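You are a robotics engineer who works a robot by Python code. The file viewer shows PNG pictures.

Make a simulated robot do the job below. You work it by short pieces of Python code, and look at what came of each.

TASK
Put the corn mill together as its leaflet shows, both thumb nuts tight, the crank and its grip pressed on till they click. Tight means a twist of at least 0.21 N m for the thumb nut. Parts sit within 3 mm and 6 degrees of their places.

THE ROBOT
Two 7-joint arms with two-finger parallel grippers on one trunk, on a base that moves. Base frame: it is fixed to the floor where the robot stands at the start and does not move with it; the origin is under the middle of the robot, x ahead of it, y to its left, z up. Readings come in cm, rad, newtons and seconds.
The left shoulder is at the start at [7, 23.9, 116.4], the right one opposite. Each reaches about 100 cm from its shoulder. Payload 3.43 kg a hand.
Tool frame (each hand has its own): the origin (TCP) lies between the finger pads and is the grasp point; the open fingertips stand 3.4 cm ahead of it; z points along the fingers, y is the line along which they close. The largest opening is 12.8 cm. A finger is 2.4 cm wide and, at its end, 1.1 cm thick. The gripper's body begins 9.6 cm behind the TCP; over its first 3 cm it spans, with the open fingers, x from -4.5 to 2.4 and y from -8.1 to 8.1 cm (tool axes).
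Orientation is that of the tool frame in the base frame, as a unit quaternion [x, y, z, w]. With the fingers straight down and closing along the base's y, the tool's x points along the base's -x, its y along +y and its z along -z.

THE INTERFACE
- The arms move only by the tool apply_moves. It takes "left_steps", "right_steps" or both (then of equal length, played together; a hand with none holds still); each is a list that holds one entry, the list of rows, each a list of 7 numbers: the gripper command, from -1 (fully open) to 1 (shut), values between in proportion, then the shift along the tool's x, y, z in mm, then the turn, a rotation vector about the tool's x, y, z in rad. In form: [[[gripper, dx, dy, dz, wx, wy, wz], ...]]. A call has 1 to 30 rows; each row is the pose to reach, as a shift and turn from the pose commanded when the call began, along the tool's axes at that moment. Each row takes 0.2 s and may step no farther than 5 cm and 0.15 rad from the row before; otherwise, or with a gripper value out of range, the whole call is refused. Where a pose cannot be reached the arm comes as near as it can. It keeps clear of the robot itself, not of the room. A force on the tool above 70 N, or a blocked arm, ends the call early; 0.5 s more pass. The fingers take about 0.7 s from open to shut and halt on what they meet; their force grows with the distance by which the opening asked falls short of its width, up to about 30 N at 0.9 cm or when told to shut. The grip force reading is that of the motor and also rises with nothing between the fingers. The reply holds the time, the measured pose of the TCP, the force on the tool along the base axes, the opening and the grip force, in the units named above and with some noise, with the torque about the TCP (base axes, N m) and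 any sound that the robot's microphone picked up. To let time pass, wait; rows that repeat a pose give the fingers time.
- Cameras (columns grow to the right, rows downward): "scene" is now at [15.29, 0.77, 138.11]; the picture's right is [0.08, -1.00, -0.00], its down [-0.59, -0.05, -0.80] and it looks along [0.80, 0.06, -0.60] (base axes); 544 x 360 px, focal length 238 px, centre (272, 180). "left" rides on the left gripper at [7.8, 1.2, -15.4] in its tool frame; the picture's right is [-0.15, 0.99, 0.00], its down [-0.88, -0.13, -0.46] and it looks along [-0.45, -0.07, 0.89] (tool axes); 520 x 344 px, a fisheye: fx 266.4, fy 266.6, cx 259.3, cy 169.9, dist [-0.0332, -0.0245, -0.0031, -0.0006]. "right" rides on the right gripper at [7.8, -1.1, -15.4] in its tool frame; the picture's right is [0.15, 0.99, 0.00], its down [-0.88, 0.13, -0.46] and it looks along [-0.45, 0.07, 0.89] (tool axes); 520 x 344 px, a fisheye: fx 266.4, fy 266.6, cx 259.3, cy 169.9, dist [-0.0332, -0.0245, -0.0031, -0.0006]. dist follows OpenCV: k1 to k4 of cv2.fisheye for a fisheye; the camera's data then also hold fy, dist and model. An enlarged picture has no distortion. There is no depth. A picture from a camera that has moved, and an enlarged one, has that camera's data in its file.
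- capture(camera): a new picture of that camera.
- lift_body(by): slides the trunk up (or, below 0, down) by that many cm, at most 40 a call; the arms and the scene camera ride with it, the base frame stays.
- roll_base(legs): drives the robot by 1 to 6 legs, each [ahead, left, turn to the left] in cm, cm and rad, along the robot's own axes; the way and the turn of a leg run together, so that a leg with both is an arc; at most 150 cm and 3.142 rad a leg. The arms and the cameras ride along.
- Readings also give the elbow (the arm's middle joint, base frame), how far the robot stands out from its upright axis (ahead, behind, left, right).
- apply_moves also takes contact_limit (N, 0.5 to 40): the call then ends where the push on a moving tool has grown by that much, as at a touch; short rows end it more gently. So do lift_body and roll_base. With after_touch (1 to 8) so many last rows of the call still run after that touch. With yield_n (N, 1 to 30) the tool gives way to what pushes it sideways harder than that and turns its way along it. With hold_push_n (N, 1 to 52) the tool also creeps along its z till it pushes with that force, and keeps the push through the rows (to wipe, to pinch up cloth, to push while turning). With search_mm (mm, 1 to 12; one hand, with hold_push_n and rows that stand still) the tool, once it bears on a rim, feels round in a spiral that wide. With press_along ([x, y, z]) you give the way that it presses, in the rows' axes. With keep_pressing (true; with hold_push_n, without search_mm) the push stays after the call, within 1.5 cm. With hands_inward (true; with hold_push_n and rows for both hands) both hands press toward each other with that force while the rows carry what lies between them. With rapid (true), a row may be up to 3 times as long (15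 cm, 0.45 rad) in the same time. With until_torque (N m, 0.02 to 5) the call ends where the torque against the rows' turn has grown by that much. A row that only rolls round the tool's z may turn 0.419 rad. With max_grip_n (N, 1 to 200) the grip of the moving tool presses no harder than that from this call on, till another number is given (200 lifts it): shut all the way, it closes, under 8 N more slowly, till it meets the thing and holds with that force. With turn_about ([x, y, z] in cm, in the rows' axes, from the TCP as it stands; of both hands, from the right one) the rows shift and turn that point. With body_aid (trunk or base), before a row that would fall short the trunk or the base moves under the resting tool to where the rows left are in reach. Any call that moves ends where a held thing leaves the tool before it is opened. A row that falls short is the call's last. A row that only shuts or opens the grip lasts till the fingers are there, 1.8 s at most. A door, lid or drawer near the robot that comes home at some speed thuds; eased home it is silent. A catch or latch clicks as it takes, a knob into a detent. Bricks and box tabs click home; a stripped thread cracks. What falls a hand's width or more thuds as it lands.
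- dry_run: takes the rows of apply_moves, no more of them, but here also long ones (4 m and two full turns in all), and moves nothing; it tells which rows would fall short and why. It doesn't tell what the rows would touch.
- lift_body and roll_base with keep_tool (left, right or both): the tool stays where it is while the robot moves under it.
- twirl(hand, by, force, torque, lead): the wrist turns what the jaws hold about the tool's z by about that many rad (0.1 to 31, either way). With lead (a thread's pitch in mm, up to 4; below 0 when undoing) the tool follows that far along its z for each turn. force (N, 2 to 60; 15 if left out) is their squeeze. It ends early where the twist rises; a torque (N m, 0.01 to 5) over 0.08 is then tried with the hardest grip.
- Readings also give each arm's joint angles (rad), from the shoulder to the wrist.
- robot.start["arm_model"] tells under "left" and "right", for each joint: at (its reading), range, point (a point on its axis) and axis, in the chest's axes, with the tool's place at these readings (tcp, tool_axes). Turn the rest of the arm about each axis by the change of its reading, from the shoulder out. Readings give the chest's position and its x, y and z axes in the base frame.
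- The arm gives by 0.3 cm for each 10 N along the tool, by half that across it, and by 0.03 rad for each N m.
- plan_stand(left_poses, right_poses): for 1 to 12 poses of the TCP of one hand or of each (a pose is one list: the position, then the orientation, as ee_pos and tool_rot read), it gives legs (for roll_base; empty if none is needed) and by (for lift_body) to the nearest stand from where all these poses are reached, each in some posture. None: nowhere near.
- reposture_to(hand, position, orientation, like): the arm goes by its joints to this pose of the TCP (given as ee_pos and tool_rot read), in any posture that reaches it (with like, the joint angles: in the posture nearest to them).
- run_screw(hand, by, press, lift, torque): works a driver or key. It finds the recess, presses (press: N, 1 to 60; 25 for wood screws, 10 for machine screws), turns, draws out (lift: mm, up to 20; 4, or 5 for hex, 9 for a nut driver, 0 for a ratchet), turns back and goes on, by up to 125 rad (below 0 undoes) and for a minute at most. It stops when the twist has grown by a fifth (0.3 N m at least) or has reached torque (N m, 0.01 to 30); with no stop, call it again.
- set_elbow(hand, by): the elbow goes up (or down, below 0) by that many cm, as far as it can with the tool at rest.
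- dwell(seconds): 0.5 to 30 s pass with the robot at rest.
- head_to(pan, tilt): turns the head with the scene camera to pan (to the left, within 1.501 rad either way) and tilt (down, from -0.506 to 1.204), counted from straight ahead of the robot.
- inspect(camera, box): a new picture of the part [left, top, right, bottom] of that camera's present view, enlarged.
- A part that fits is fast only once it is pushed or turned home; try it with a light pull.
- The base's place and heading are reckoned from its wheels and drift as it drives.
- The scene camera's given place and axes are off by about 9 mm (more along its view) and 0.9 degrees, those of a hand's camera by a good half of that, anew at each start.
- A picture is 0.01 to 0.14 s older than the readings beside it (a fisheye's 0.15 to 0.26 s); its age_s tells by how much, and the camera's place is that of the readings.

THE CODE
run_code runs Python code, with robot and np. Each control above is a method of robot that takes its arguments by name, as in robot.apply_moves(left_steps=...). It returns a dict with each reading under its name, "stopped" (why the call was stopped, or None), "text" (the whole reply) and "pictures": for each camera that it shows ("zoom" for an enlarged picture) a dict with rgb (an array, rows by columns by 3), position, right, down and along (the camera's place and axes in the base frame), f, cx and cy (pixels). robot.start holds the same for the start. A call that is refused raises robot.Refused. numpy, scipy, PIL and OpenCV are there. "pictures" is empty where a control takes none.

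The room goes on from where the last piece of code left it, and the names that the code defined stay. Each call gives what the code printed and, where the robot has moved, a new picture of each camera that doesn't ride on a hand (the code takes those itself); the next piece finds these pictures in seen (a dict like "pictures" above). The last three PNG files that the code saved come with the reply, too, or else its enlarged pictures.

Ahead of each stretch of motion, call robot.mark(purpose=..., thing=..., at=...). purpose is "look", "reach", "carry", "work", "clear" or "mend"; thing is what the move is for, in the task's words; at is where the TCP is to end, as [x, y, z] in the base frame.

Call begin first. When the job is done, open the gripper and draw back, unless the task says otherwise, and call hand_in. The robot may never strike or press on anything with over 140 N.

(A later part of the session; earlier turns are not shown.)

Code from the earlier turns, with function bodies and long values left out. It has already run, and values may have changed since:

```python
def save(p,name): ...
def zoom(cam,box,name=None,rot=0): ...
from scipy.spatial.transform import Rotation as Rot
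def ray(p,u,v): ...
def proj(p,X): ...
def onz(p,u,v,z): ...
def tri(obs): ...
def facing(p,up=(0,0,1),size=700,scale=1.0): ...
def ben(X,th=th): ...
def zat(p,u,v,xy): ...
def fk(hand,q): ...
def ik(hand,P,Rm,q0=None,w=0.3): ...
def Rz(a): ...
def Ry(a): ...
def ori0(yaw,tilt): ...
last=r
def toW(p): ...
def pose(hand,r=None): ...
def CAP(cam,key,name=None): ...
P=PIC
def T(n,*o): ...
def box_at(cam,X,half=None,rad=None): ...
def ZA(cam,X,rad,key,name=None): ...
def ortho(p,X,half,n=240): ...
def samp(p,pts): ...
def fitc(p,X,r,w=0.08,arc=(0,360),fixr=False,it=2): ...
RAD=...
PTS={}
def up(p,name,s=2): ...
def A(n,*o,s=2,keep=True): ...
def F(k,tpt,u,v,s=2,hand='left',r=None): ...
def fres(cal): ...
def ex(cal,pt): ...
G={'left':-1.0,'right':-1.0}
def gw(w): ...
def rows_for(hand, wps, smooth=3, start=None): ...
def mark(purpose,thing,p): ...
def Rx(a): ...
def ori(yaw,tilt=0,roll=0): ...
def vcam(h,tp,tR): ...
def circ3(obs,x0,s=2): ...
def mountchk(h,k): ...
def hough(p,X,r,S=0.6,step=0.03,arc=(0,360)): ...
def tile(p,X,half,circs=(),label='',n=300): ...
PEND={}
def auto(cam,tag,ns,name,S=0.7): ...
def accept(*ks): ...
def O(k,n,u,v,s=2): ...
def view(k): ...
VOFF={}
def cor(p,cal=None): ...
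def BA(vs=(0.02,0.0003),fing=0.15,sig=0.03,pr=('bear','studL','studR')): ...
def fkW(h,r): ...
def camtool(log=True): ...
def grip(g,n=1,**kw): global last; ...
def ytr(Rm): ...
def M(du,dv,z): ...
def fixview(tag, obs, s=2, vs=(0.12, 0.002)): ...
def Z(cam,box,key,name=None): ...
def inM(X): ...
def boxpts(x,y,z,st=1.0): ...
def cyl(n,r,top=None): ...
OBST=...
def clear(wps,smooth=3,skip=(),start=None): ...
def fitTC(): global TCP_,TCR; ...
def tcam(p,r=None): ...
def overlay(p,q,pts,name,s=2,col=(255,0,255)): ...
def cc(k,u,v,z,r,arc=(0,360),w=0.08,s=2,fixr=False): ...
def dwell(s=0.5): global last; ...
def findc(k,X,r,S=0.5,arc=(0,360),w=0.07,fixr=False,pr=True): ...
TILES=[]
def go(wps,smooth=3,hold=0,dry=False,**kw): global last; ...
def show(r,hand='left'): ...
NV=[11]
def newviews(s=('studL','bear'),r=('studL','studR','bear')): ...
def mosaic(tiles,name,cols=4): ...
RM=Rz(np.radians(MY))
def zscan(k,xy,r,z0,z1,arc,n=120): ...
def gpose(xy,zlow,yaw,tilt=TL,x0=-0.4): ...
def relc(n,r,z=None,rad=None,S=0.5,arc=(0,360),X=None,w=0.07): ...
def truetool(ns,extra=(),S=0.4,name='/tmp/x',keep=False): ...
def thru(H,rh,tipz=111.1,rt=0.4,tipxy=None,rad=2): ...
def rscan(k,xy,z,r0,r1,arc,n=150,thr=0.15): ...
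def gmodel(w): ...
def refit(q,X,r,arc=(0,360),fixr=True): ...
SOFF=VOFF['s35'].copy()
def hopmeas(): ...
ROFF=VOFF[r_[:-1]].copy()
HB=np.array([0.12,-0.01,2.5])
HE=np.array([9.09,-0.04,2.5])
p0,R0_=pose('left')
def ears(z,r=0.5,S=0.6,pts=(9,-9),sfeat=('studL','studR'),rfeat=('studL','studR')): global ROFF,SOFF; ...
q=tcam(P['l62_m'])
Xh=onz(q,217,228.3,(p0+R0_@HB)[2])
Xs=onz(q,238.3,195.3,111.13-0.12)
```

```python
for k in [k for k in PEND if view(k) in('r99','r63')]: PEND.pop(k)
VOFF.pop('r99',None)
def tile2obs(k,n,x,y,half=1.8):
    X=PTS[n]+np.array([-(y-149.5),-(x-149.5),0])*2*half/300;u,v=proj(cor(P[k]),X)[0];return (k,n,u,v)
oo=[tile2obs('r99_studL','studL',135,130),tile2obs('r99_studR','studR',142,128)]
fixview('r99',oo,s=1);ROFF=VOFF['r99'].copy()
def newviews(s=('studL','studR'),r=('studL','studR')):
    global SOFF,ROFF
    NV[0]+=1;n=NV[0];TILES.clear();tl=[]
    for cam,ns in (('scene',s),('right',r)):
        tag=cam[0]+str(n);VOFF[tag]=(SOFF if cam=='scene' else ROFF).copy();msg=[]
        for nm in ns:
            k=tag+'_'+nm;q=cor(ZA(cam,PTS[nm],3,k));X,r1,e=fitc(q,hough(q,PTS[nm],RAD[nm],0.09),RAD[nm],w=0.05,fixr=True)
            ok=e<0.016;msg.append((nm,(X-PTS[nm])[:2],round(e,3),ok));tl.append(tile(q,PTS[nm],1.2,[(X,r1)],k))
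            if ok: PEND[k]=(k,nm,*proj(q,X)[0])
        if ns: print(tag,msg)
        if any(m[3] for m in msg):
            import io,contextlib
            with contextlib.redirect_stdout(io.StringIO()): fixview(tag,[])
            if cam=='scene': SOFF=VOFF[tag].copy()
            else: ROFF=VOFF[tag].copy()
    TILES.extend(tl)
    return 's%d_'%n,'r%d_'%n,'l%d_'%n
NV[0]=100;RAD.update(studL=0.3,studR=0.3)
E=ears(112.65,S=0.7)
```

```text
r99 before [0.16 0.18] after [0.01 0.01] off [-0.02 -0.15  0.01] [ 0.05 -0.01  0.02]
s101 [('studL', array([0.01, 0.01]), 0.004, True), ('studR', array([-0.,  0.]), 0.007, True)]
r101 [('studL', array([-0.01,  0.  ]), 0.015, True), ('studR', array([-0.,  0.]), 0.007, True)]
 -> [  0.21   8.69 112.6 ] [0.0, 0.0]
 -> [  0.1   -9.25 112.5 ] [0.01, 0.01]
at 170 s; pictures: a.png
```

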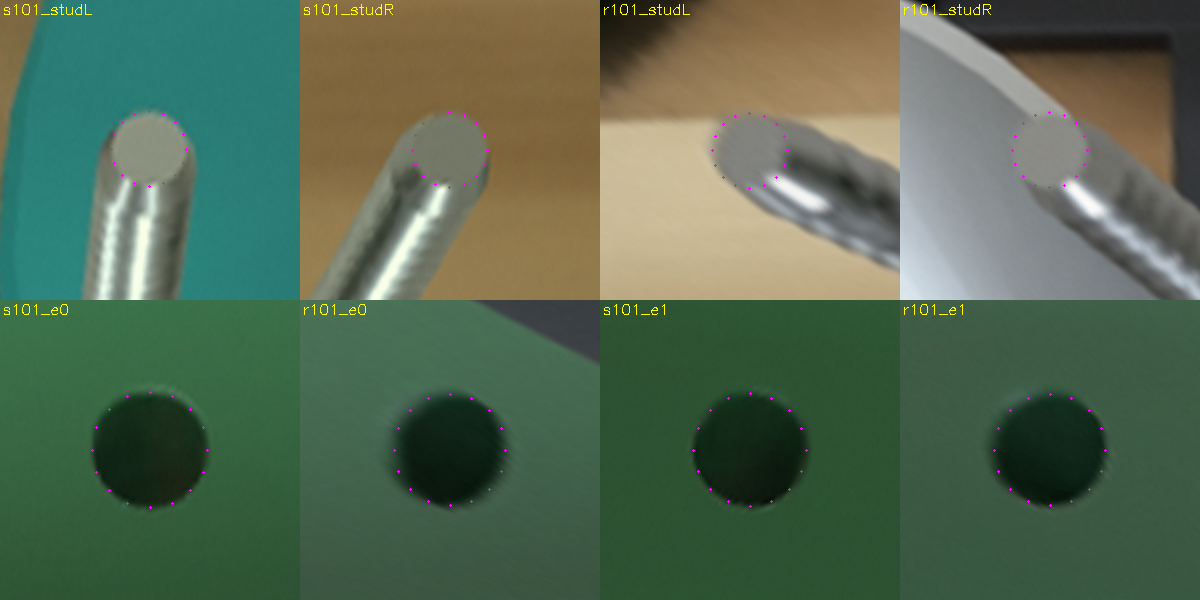

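```python
def align(E):
    p0,R0_=pose('left');a=E[0]-E[1];b=PTS['studL']-PTS['studR'];b[2]=0
    dR=Rot.from_rotvec(np.cross(a,b)/np.linalg.norm(a)/np.linalg.norm(b)).as_matrix()
    d=PTS['bear']-(E[0]+E[1])/2;d[2]=0;Rn=dR@R0_;print('corr',d,np.degrees(Rot.from_matrix(dR).as_rotvec()))
    return p0+R0_@HB+d-Rn@HB,Rn
pn,Rn=align(E)
go([dict(p=pn+[0,0,-0.1],R=Rn,n=1.5),dict(p=pn+[0,0,-1.1],v=0.3),dict(p=pn+[0,0,-2.85],v=0.5)],smooth=1,hold=3,contact_limit=5)
E=ears((pose('left')[0]+Rn@HB)[2]+0.04,S=0.5,sfeat=(),rfeat=('studR',))
```

```text
corr [-0.16  0.28  0.  ] [-0.31 -0.    0.33]
t=173.1 p=[ 74.67 -69.66 112.35] ytr=[90.85  0.12 -0.19] F=[ 0.14 -0.21 -4.02] T=[-0.    0.04 -0.02] w=2.99 gf=30.1 q=[ 1.9   0.01 -1.77  1.59 -1.25  1.38 -0.04] cz=128.4 stop=None
r102 [('studR', array([ 0.1 , -0.09]), 0.019, False)]
 -> [ -0.11   8.91 109.79] [0.0, 0.0]
 -> [ -0.07  -9.03 109.81] [0.01, 0.01]
at 173 s; pictures: scene, a.png
```

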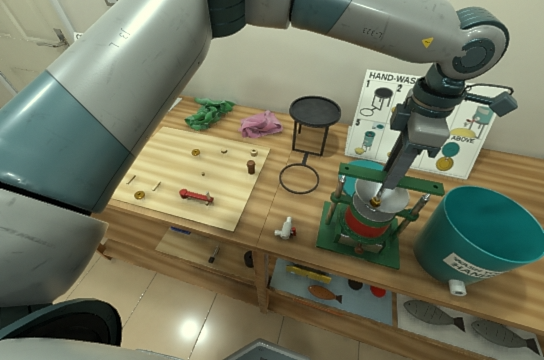

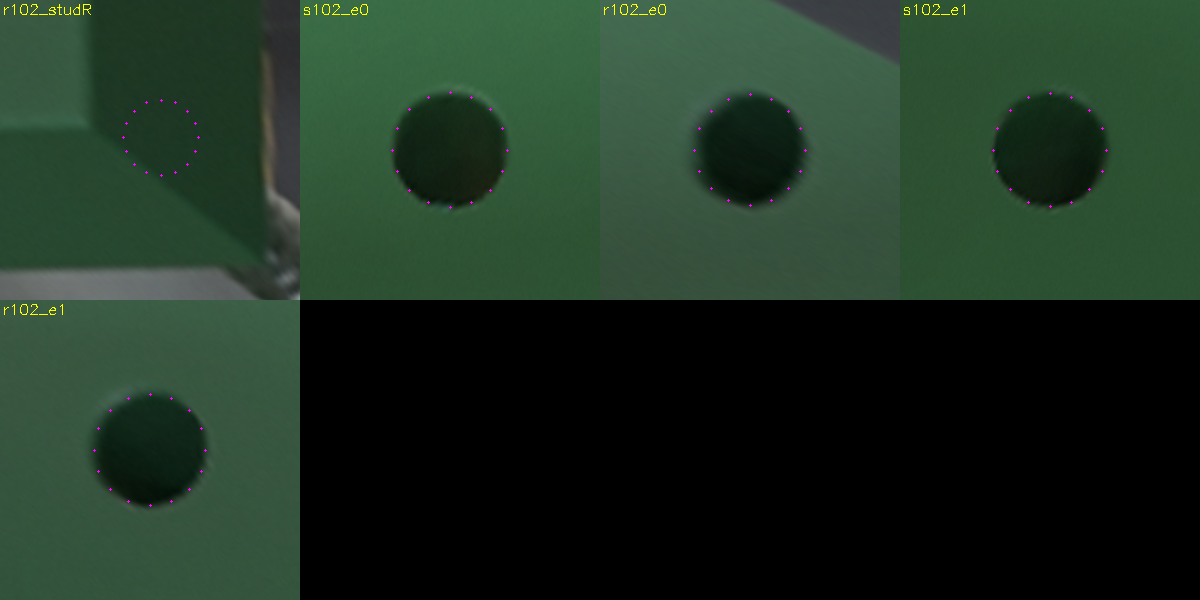

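```python
p0,R0_=pose('left');d=RM@[0.08,0.05,0]
go([dict(p=p0+d+[0,0,-0.25],n=1),dict(p=p0+d+[0,0,-1.1],v=0.3),dict(p=p0+d+[0,0,-2.3],v=0.5),dict(p=p0+d+[0,0,-3.4],v=0.2)],smooth=1,contact_limit=7)
p0,R0_=pose('left');print(inM(p0+R0_@HB))
up(ZA('scene',M(0,0,106),11,'s103_d'),'a.png');up(ZA('right',M(0,0,106),9,'r103_d'),'b.png');up(ZA('right',PTS['nut2'],2.5,'r103_n'),'c.png')
```

```text
t=176.2 p=[ 74.76 -69.63 109.69] ytr=[90.85  0.06 -0.1 ] F=[-0.13 -0.05 -2.8 ] T=[ 0.03  0.03 -0.04] w=2.99 gf=30.5 q=[ 1.86  0.01 -1.79  1.6  -1.29  1.35 -0.03] cz=128.39 stop=stopped in row 13 (left hand): the force on the tool changed by as much as was asked; the commanded pose now lies on the row's line, as far along as the tool got
    stopped in row 13 (left hand) : the force on the tool changed by as much as was asked; the commanded pose now lies on the row's line, as far along as the tool got
[  0.09  -0.02 107.19]
at 176 s; pictures: scene, a.png, b.png, c.png
```

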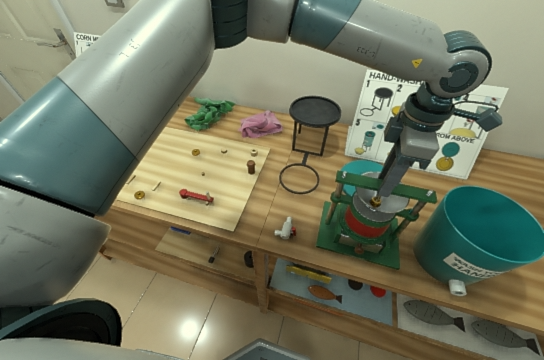

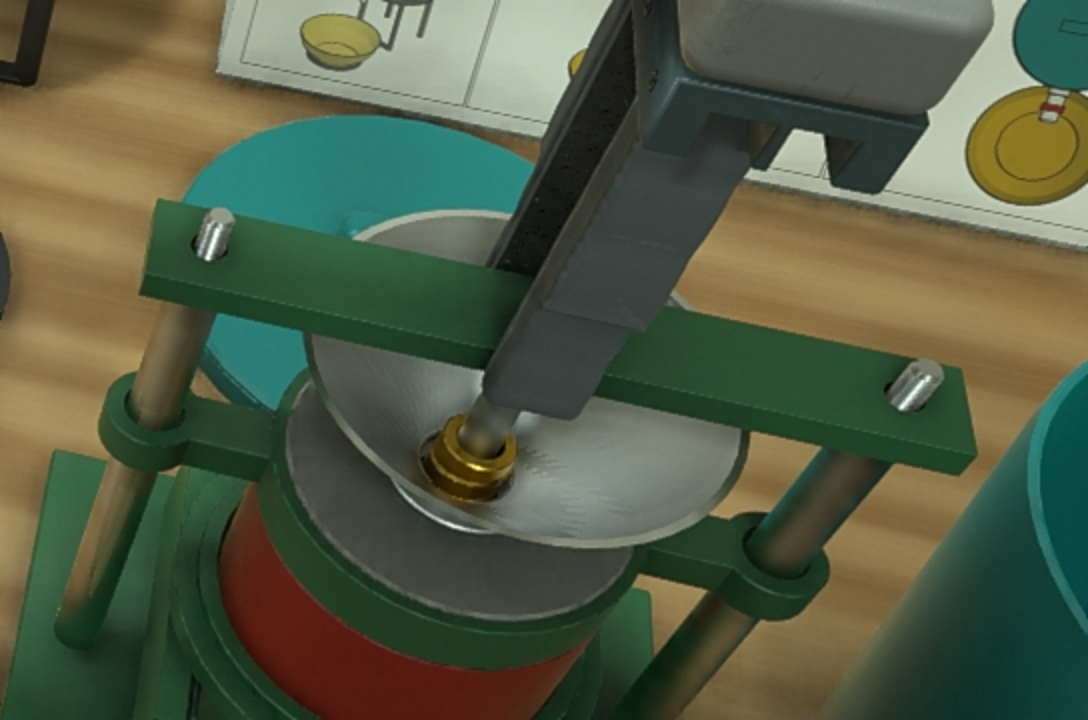

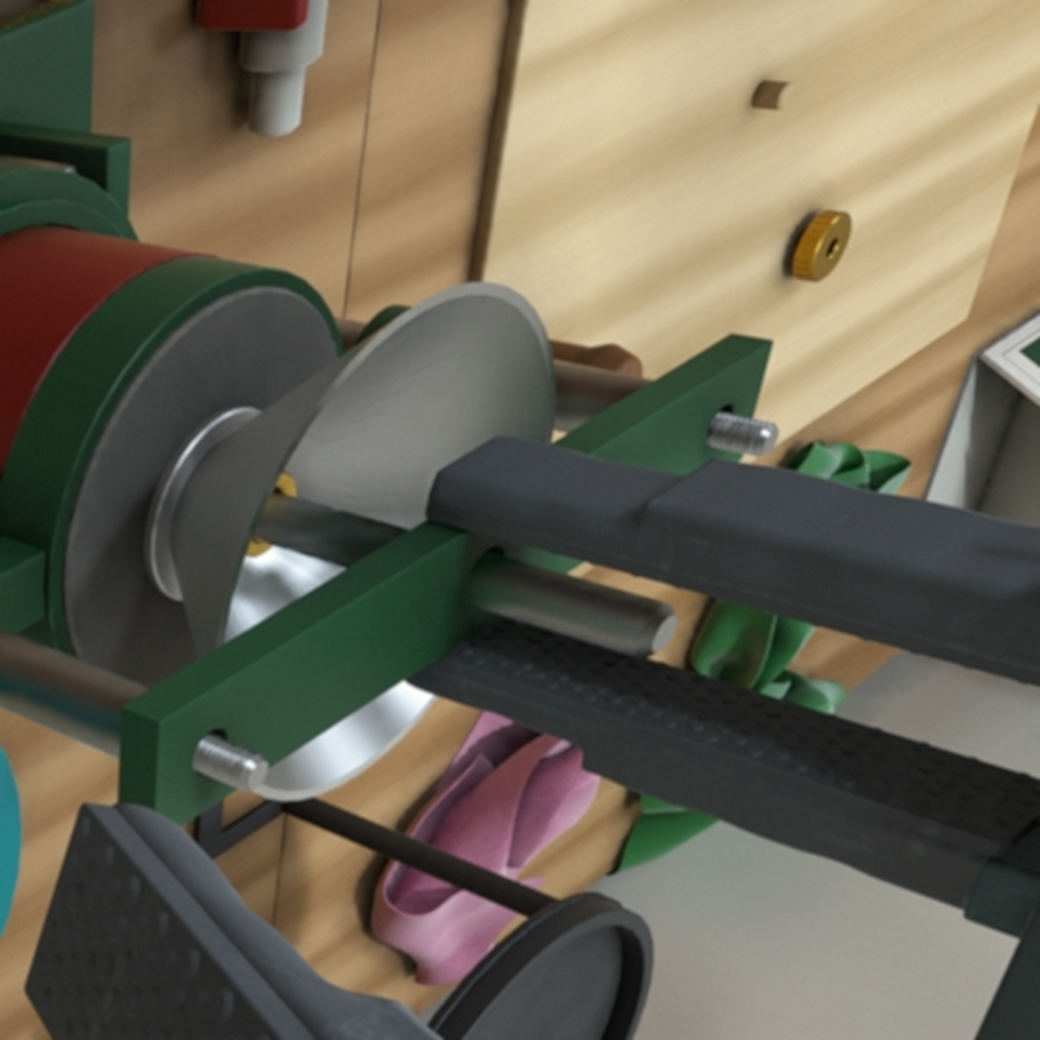

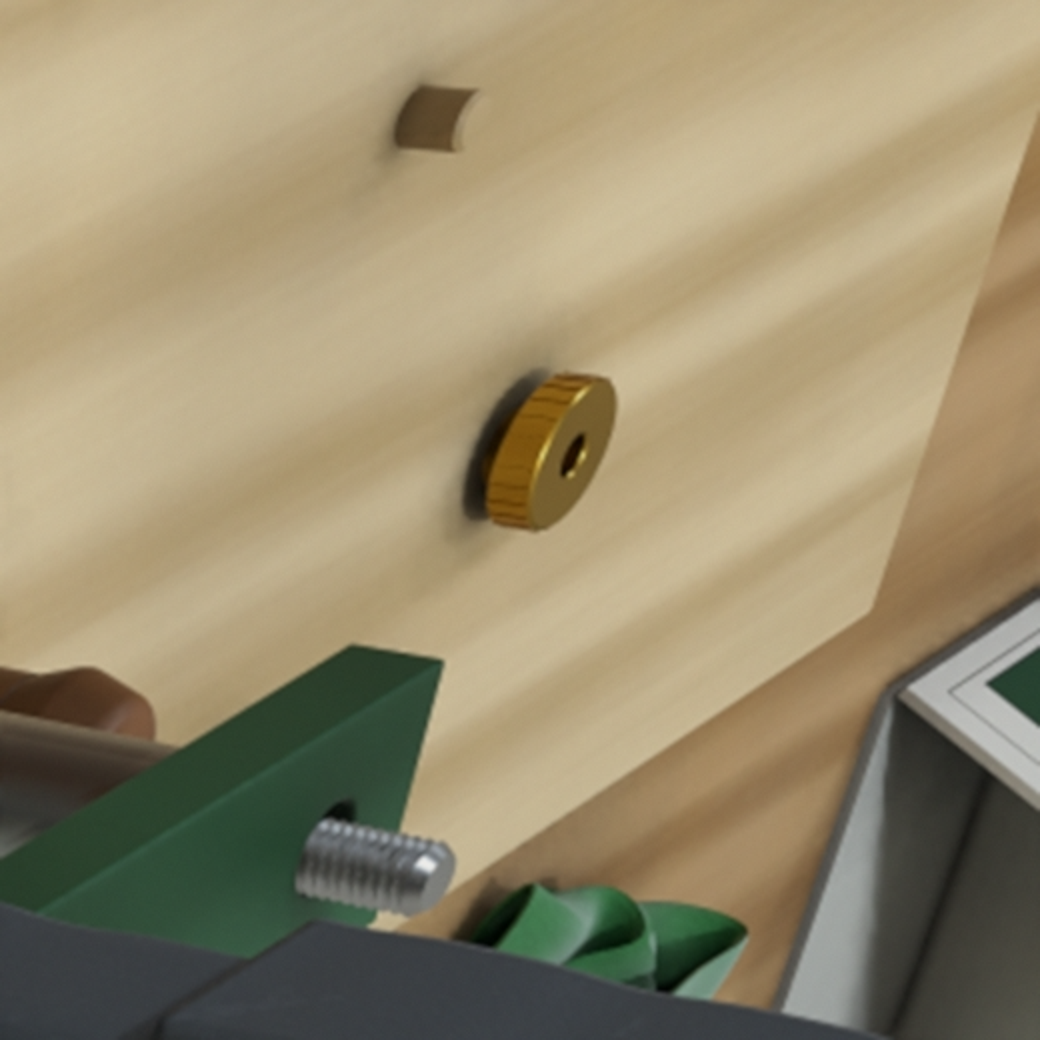

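```python
gp,gR=gpose(PTS['nut2'],86.2,125,0,0)
p0,R0_=pose('left');G['left']=gw(4.6)
wp=[dict(p=p0+[0,1.5,5],v=2.5),dict(p=p0+[1,12,7]),dict(p=p0+[5,25,5],R=ori(100)),dict(p=gp+[-1,-4,12],R=gR),dict(p=gp+[0,0,3.5],v=3.5)]
assert clear(wp)>0.5
mark('clear','bridge',p0+[0,1.5,5]);grip(gw(4.6))
mark('reach','thumb nut',gp);go(wp,hold=2)
tp,tR=truetool(['nut2','pin','nut1']);CAP('left','lx','b.png');print(gp)
TILES.clear();p0,R0_=pose('left');Xn=relc('nut2',0.48,z=87.14-0.1);Xo=relc('nut2',1.45,z=87.14-0.1);mosaic(TILES,'a.png')
w=last['left_gripper_width']/2
p=ZA('right',p0-[0,0,5],5,'r104_f');VOFF['r104']=ROFF;overlay(p,cor(p),[p0+R0_@np.array([a,b,3.4]) for a in (1.2,-1.2) for b in (w,-w)]+[PTS['nut2']],'c.png')
```

```text
clearance {'shaftM': 1.6, 'studL': 4.2, 'nut2': 2.7, 'hopM': 1.4}
t=176.8 p=[ 74.71 -69.6  109.71] ytr=[90.85  0.06 -0.1 ] F=[ 0.08  0.19 -0.69] T=[-0.01  0.    0.  ] w=4.58 gf=0.0 q=[ 1.86  0.01 -1.8   1.6  -1.28  1.35 -0.03] cz=128.4 stop=None
t=182.1 p=[89.74 -9.09 92.96] ytr=[124.86   0.03  -0.11] F=[-0.    0.35 -0.01] T=[-0.    0.02 -0.02] w=4.58 gf=0.0 q=[ 1.58  0.88 -1.95  1.22 -1.43  1.23 -0.66] cz=128.33 stop=None
l103_nut2 [ 0.03 -0.01] 0.486 0.0
l103_pin [0.18 0.04] 0.352 0.008
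l103_nut1 [ 0.02 -0.15] 0.489 0.032
l103 before [0.03 0.11 0.13] after [0.03 0.04 0.05] off [ 0.02  0.04 -0.09] [ 0.05 -0.07  0.19]
true tool [89.7  -9.28 93.19] [124.52  -0.09  -0.08] minus reading [-0.04 -0.19  0.23]
[89.63 -9.01 89.6 ]
  l104_nut2 [89.71 -8.85 87.04] d [0.09 0.16] r 0.485 0.0
  l105_nut2 [89.71 -8.85 87.04] d [0.09 0.16] r 1.45 0.002
at 182 s; pictures: scene, b.png, a.png, c.png
```

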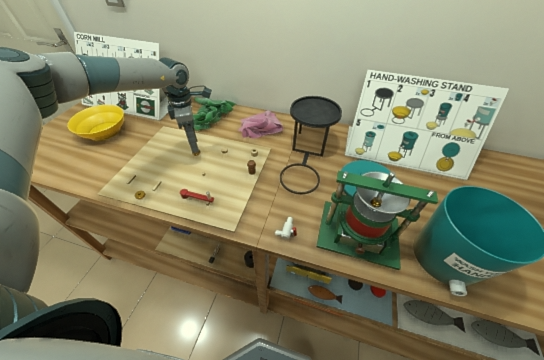

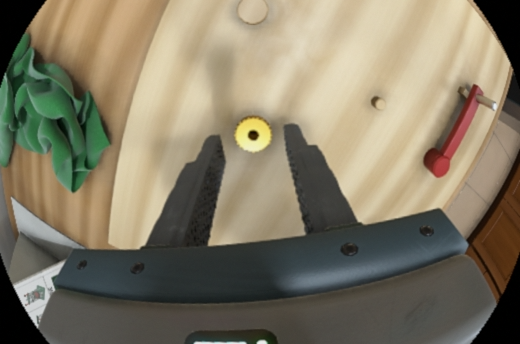

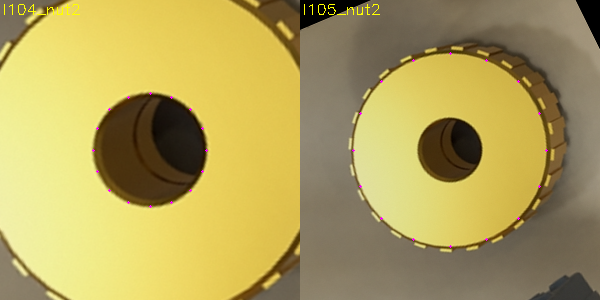

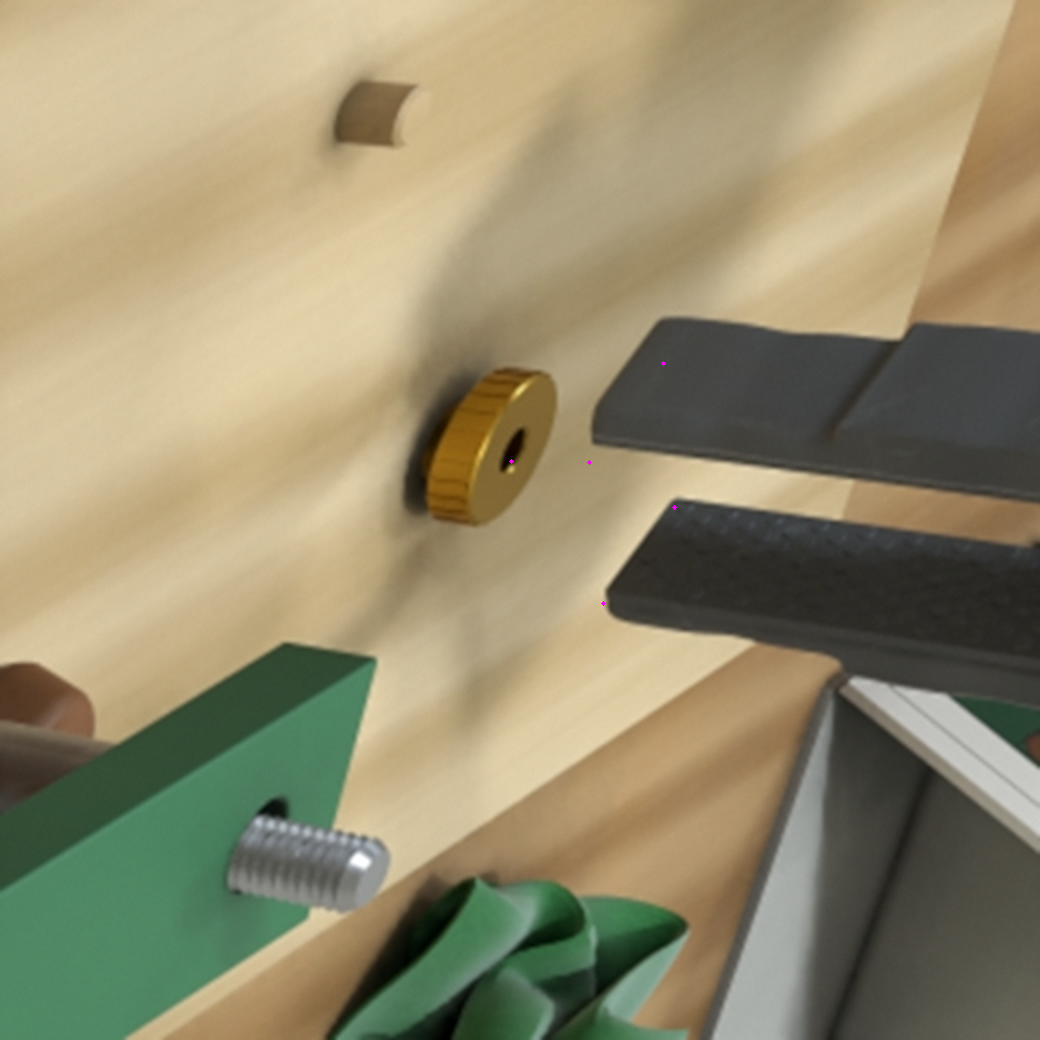

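```python
go([dict(p=[Xn[0],Xn[1],89.6],R=gR,v=1.8)],smooth=2,hold=1)
TILES.clear();p0,R0_=pose('left');Xo=relc('nut2',1.45,z=87.14-0.05);HB=R0_.T@(Xo-p0);print(HB)
if abs(HB[0])<0.09:
    grip(1,n=2);p0,R0_=pose('left');Xo=relc('nut2',1.45,z=87.14-0.05);HB=R0_.T@(Xo-p0);print(HB)
up(P['l%d_nut2'%NV[0]],'a.png');up(ZA('right',PTS['nut2'],3,'r108_f'),'b.png')
```

```text
t=183.4 p=[89.74 -8.89 89.77] ytr=[125.11  -0.06   0.22] F=[0.31 0.19 2.  ] T=[ 0.   -0.01 -0.01] w=4.58 gf=0.0 q=[ 1.54  0.86 -1.97  1.17 -1.41  1.17 -0.68] cz=128.28 stop=None
  l106_nut2 [89.71 -8.86 87.09] d [0.08 0.15] r 1.45 0.002
[-0.04 -0.    2.68]
t=184.4 p=[89.6  -9.05 89.65] ytr=[125.     0.16   0.28] F=[-0.09  0.32  0.15] T=[ 0.04 -0.02  0.  ] w=2.89 gf=29.7 q=[ 1.54  0.86 -1.97  1.17 -1.41  1.17 -0.68] cz=128.28 stop=None
  l107_nut2 [89.54 -8.96 87.09] d [-0.09  0.05] r 1.449 0.003
[-0.1  -0.01  2.56]
at 184 s; pictures: scene, a.png, b.png
```

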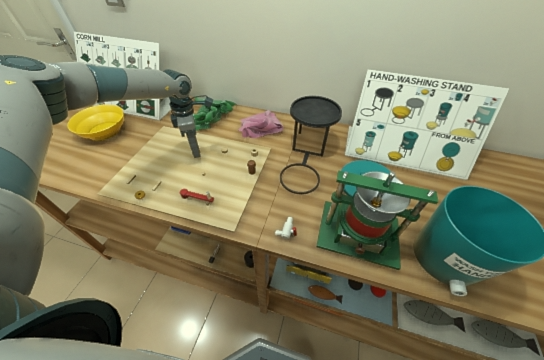

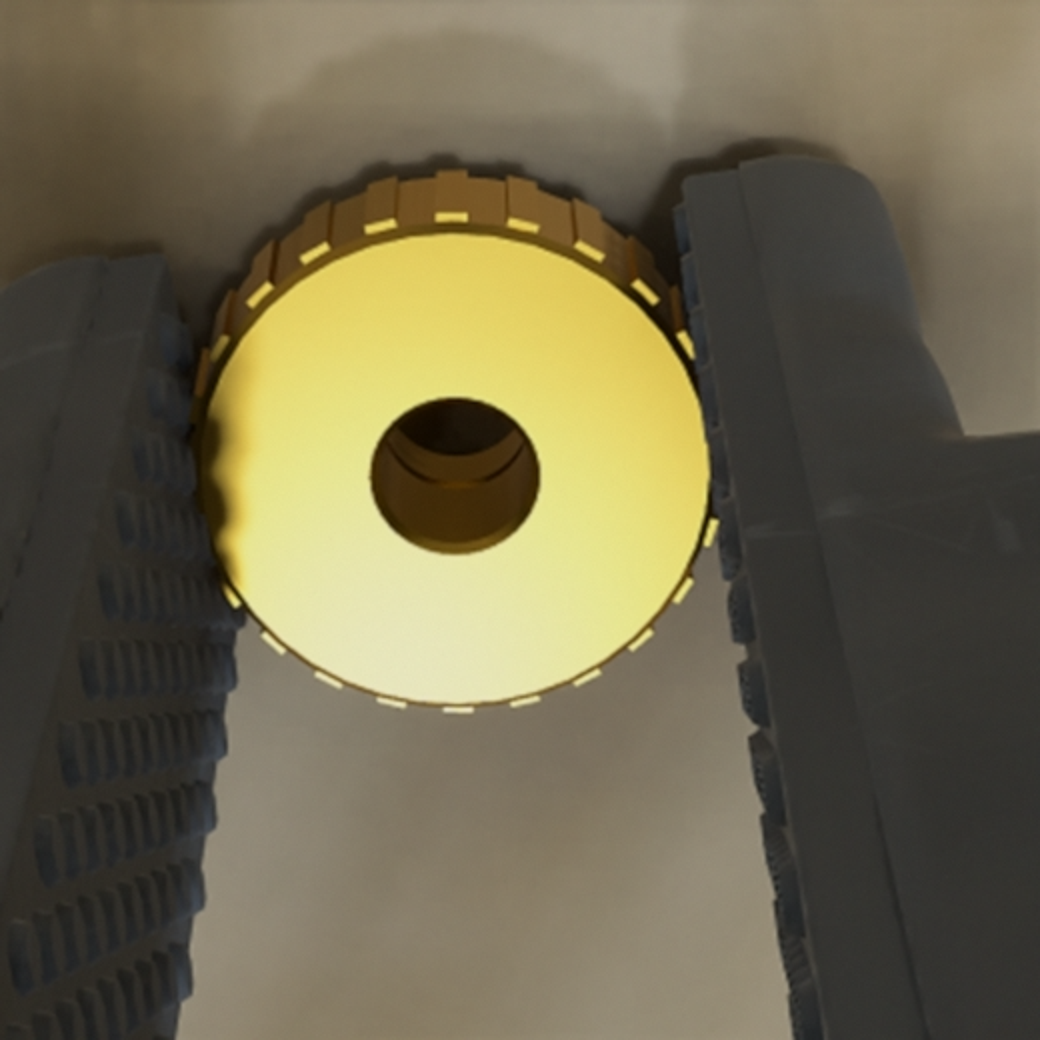

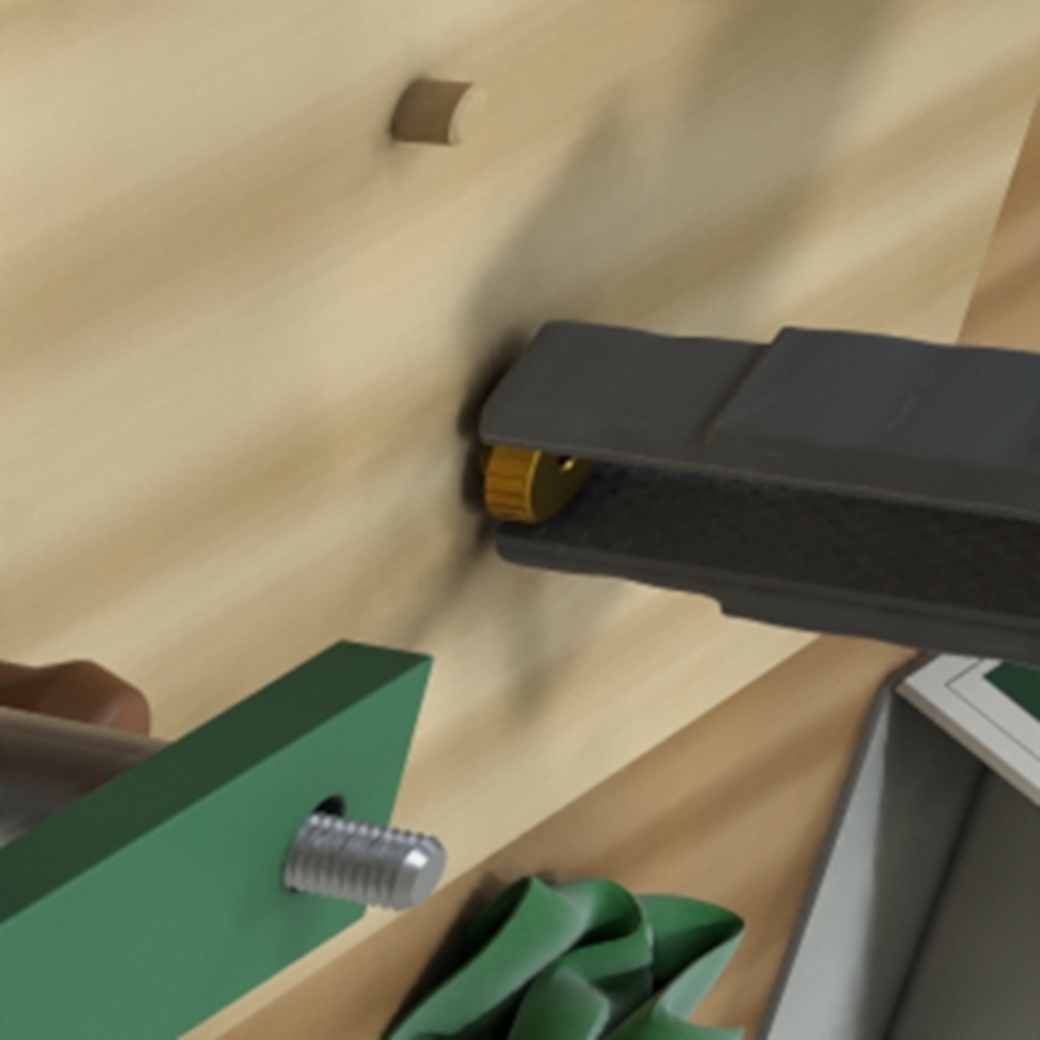

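```python
del OBST['nut2'];HB=np.array([-0.08,0,2.6]);BIAS=np.array([-0.08,0.15,0.05])
p0,R0_=pose('left');Re=ori(198);st=PTS['studL'];end=np.array([st[0],st[1],110.4])-Re@HB-BIAS
wp=[dict(p=p0+[0,0,7],v=3),dict(p=end+[6,20,4],R=ori(175)),dict(p=end+[1,4,2.5],R=Re,v=4),dict(p=end,v=1.8)]
assert clear(wp)>0.5;go(wp,dry=True)
mark('carry','thumb nut',end-[0,0,0.8]);go(wp,hold=2)
def nutmeas(sf,rf,S=0.5,H=None):
    s,r_,l=newviews(s=sf,r=rf);p0,R0_=pose('left');X0=p0+R0_@HB+BIAS if H is None else H
    up(ZA('scene',X0-[0,0,1],3.5,s+'n'),'b.png');up(ZA('right',X0-[0,0,1],3.5,r_+'n'),'c.png')
    X,e=tri([findc(k+'n',X0,1.45,S=S) for k in (s,r_)]);print('nut',inM(X),e,'expected',inM(X0));mosaic(TILES,'a.png');return X,s,r_
X,s,r_=nutmeas(('studR',),('studR',))
```

```text
clearance {'postL': 3.5, 'shaftM': 5.0, 'studL': 1.5, 'hopM': 4.7}
rows 21 every row is in reach
t=189.6 p=[ 74.8  -60.68 112.81] ytr=[-162.02   -0.17    0.19] F=[-0.19  0.16 -0.3 ] T=[0.04 0.   0.03] w=2.89 gf=30.2 q=[ 2.    0.2  -1.89  1.78 -1.2   1.27  1.77] cz=128.36 stop=None
s108 [('studR', array([-0.01, -0.  ]), 0.008, True)]
r108 [('studR', array([-0.13, -0.12]), 0.006, True)]
  s108_n [  0.23   9.11 110.26] 1.451 0.01
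  r108_n [  0.24   9.5  110.26] 1.45 0.02
nut [  0.07   9.14 110.4 ] [0.01, 0.01] expected [  0.08   9.16 110.26]
at 190 s; pictures: scene, b.png, c.png, a.png
```

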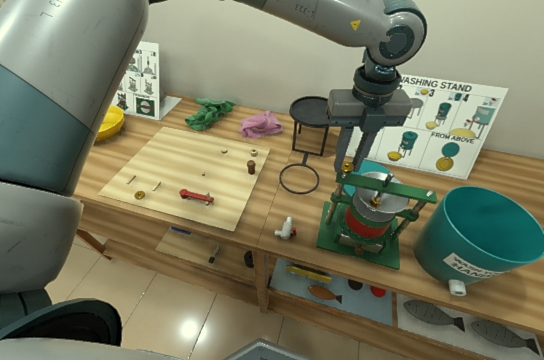

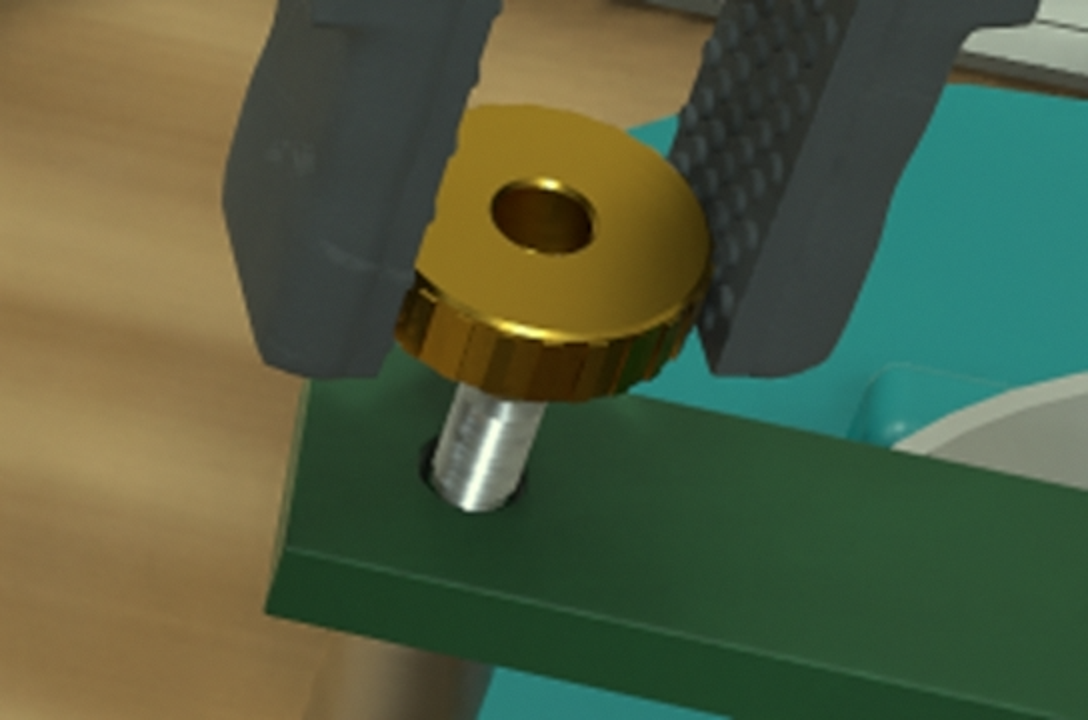

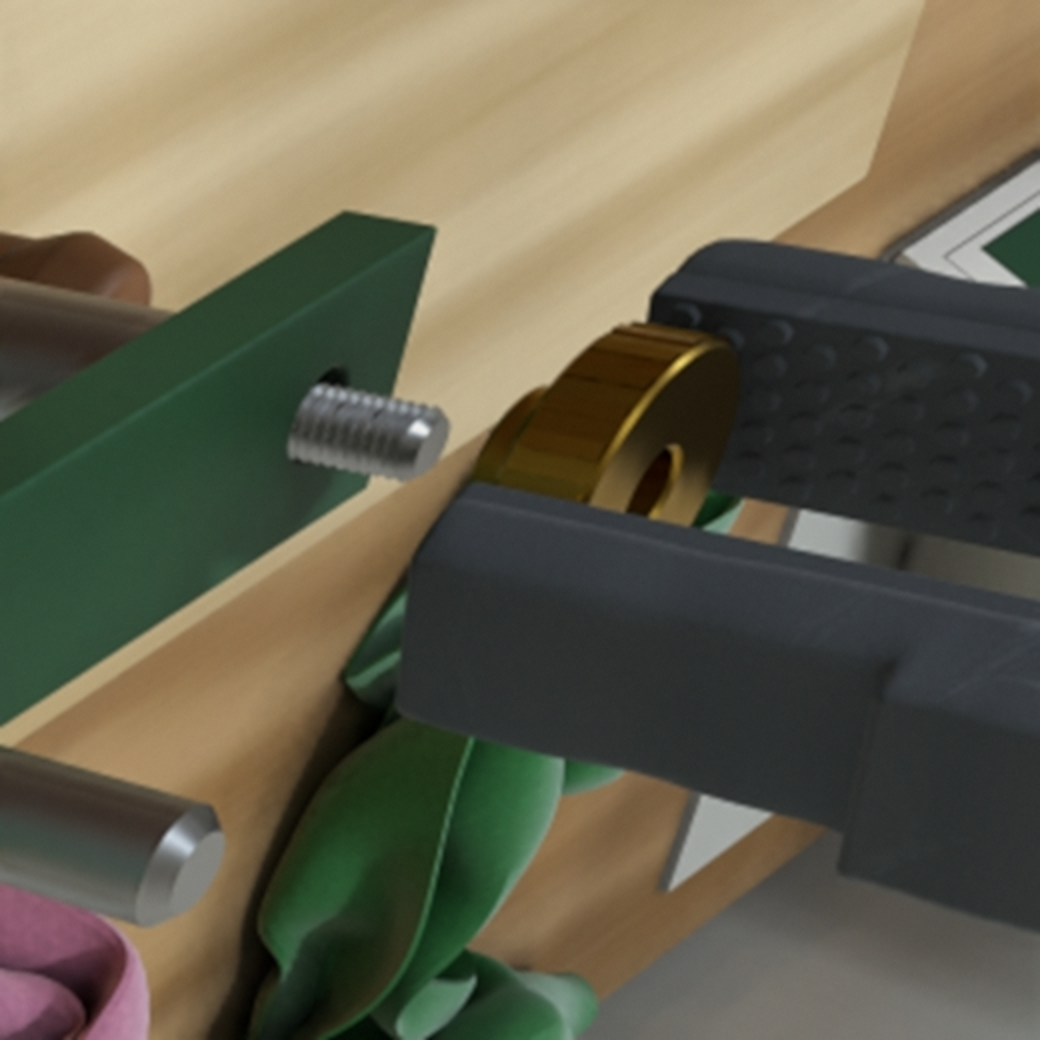

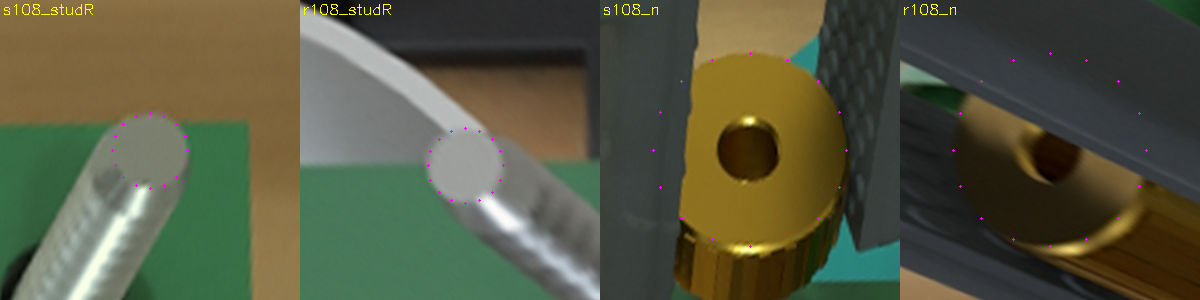

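```python
print(proj(cor(P[r_+'n']),PTS['studL'])*2+.5)
d=PTS['studL']-X;d[2]=0;p0,R0_=pose('left')
go([dict(p=p0+d+[0,0,-0.35],n=1.5),dict(p=p0+d+[0,0,-1.9],v=0.15)],smooth=1,contact_limit=3)
X,s,r_=nutmeas(('studR',),('studR',))
```

```text
[[431.06 447.51]]
t=192.5 p=[ 74.65 -60.86 111.37] ytr=[-162.02   -0.24    0.34] F=[ 1.02 -1.36  0.3 ] T=[0.01 0.03 0.01] w=2.87 gf=29.5 q=[ 1.98  0.19 -1.91  1.79 -1.22  1.25  1.78] cz=128.36 stop=stopped in row 12 (left hand): the force on the tool changed by as much as was asked; the commanded pose now lies on the row's line, as far along as the tool got
    stopped in row 12 (left hand) : the force on the tool changed by as much as was asked; the commanded pose now lies on the row's line, as far along as the tool got
s109 [('studR', array([ 0.02, -0.  ]), 0.007, True)]
r109 [('studR', array([ 0.01, -0.01]), 0.007, True)]
  s109_n [  0.09   8.97 108.82] 1.452 0.014
  r109_n [  0.11   9.2  108.82] 1.447 0.019
nut [  0.     8.98 108.91] [0.0, 0.0] expected [ -0.07   8.98 108.82]
at 193 s; pictures: scene, b.png, c.png, a.png
```

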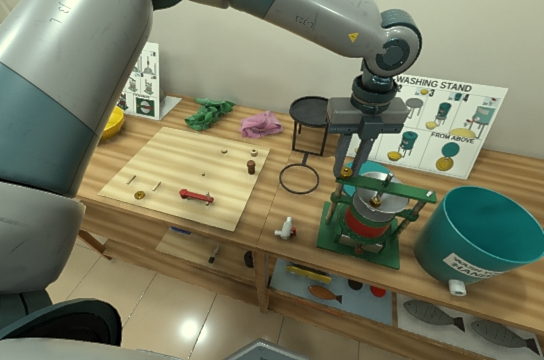

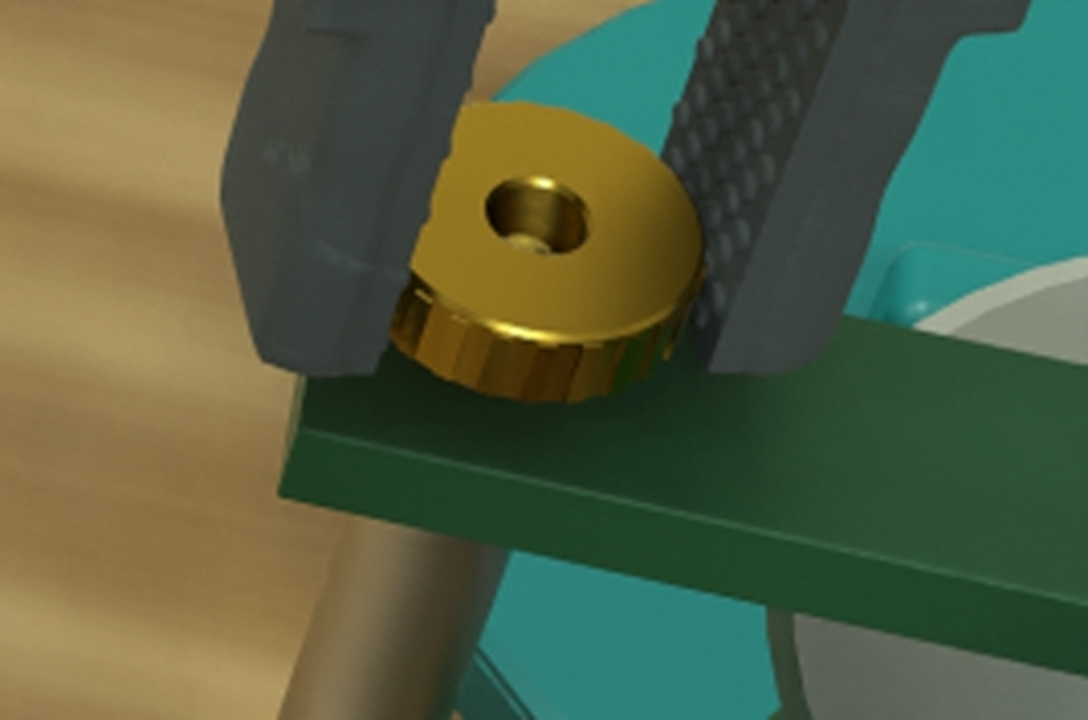

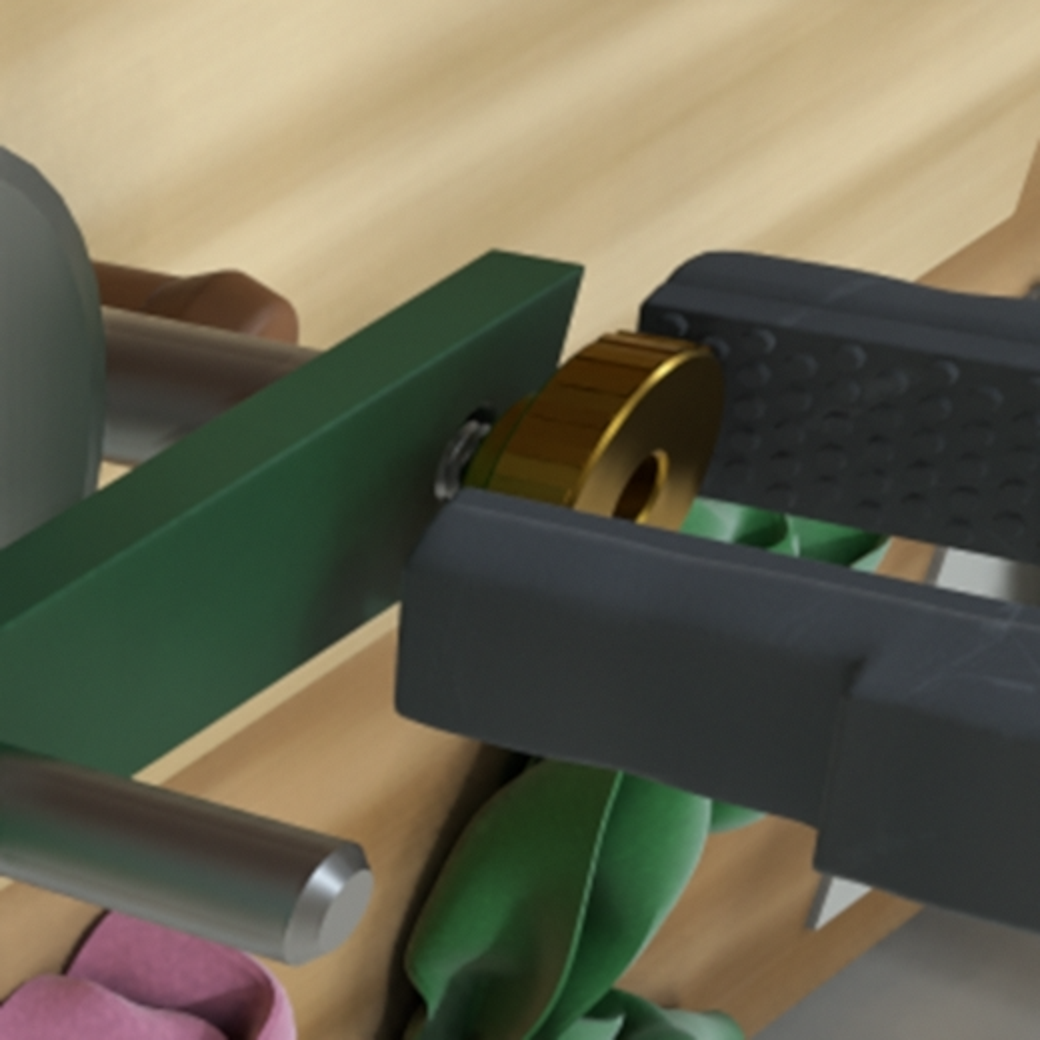

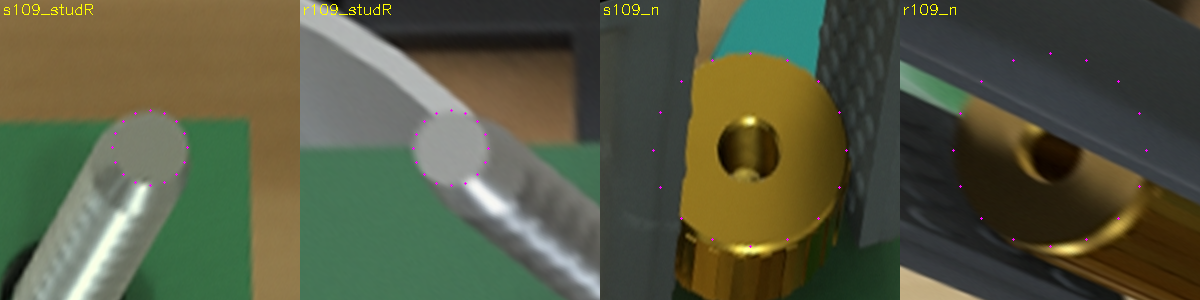

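```python
p0,R0_=pose('left');mark('work','thumb nut',p0-[0,0,0.5])
last=robot.twirl(hand='left',by=9.4,force=15,torque=0.32,lead=1.25);show(last);G['left']=gw(last['left_gripper_width'])
X,s,r_=nutmeas(('studR',),('studR',),H=M(0,8.97,108.7))
```

```text
t=212.7 p=[ 74.66 -60.92 111.26] ytr=[19.58  0.19 -0.45] F=[ 0.33  0.34 -0.01] T=[ 0.03  0.01 -0.01] w=4.49 gf=0.0 q=[ 1.62  0.23 -1.46  1.79 -1.5   1.68 -1.24] cz=128.35 stop=None
    fingers rolled : 9.407
    strokes : 4
s110 [('studR', array([-0.01, -0.01]), 0.008, True)]
r110 [('studR', array([-0.02,  0.08]), 0.006, True)]
  s110_n [  0.04   8.97 108.7 ] 1.456 0.014
  r110_n [  0.02   9.01 108.7 ] 1.45 0.015
nut [  0.02   8.98 108.71] [0.0, 0.0] expected [ -0.     8.97 108.7 ]
at 213 s; pictures: scene, b.png, c.png, a.png
```

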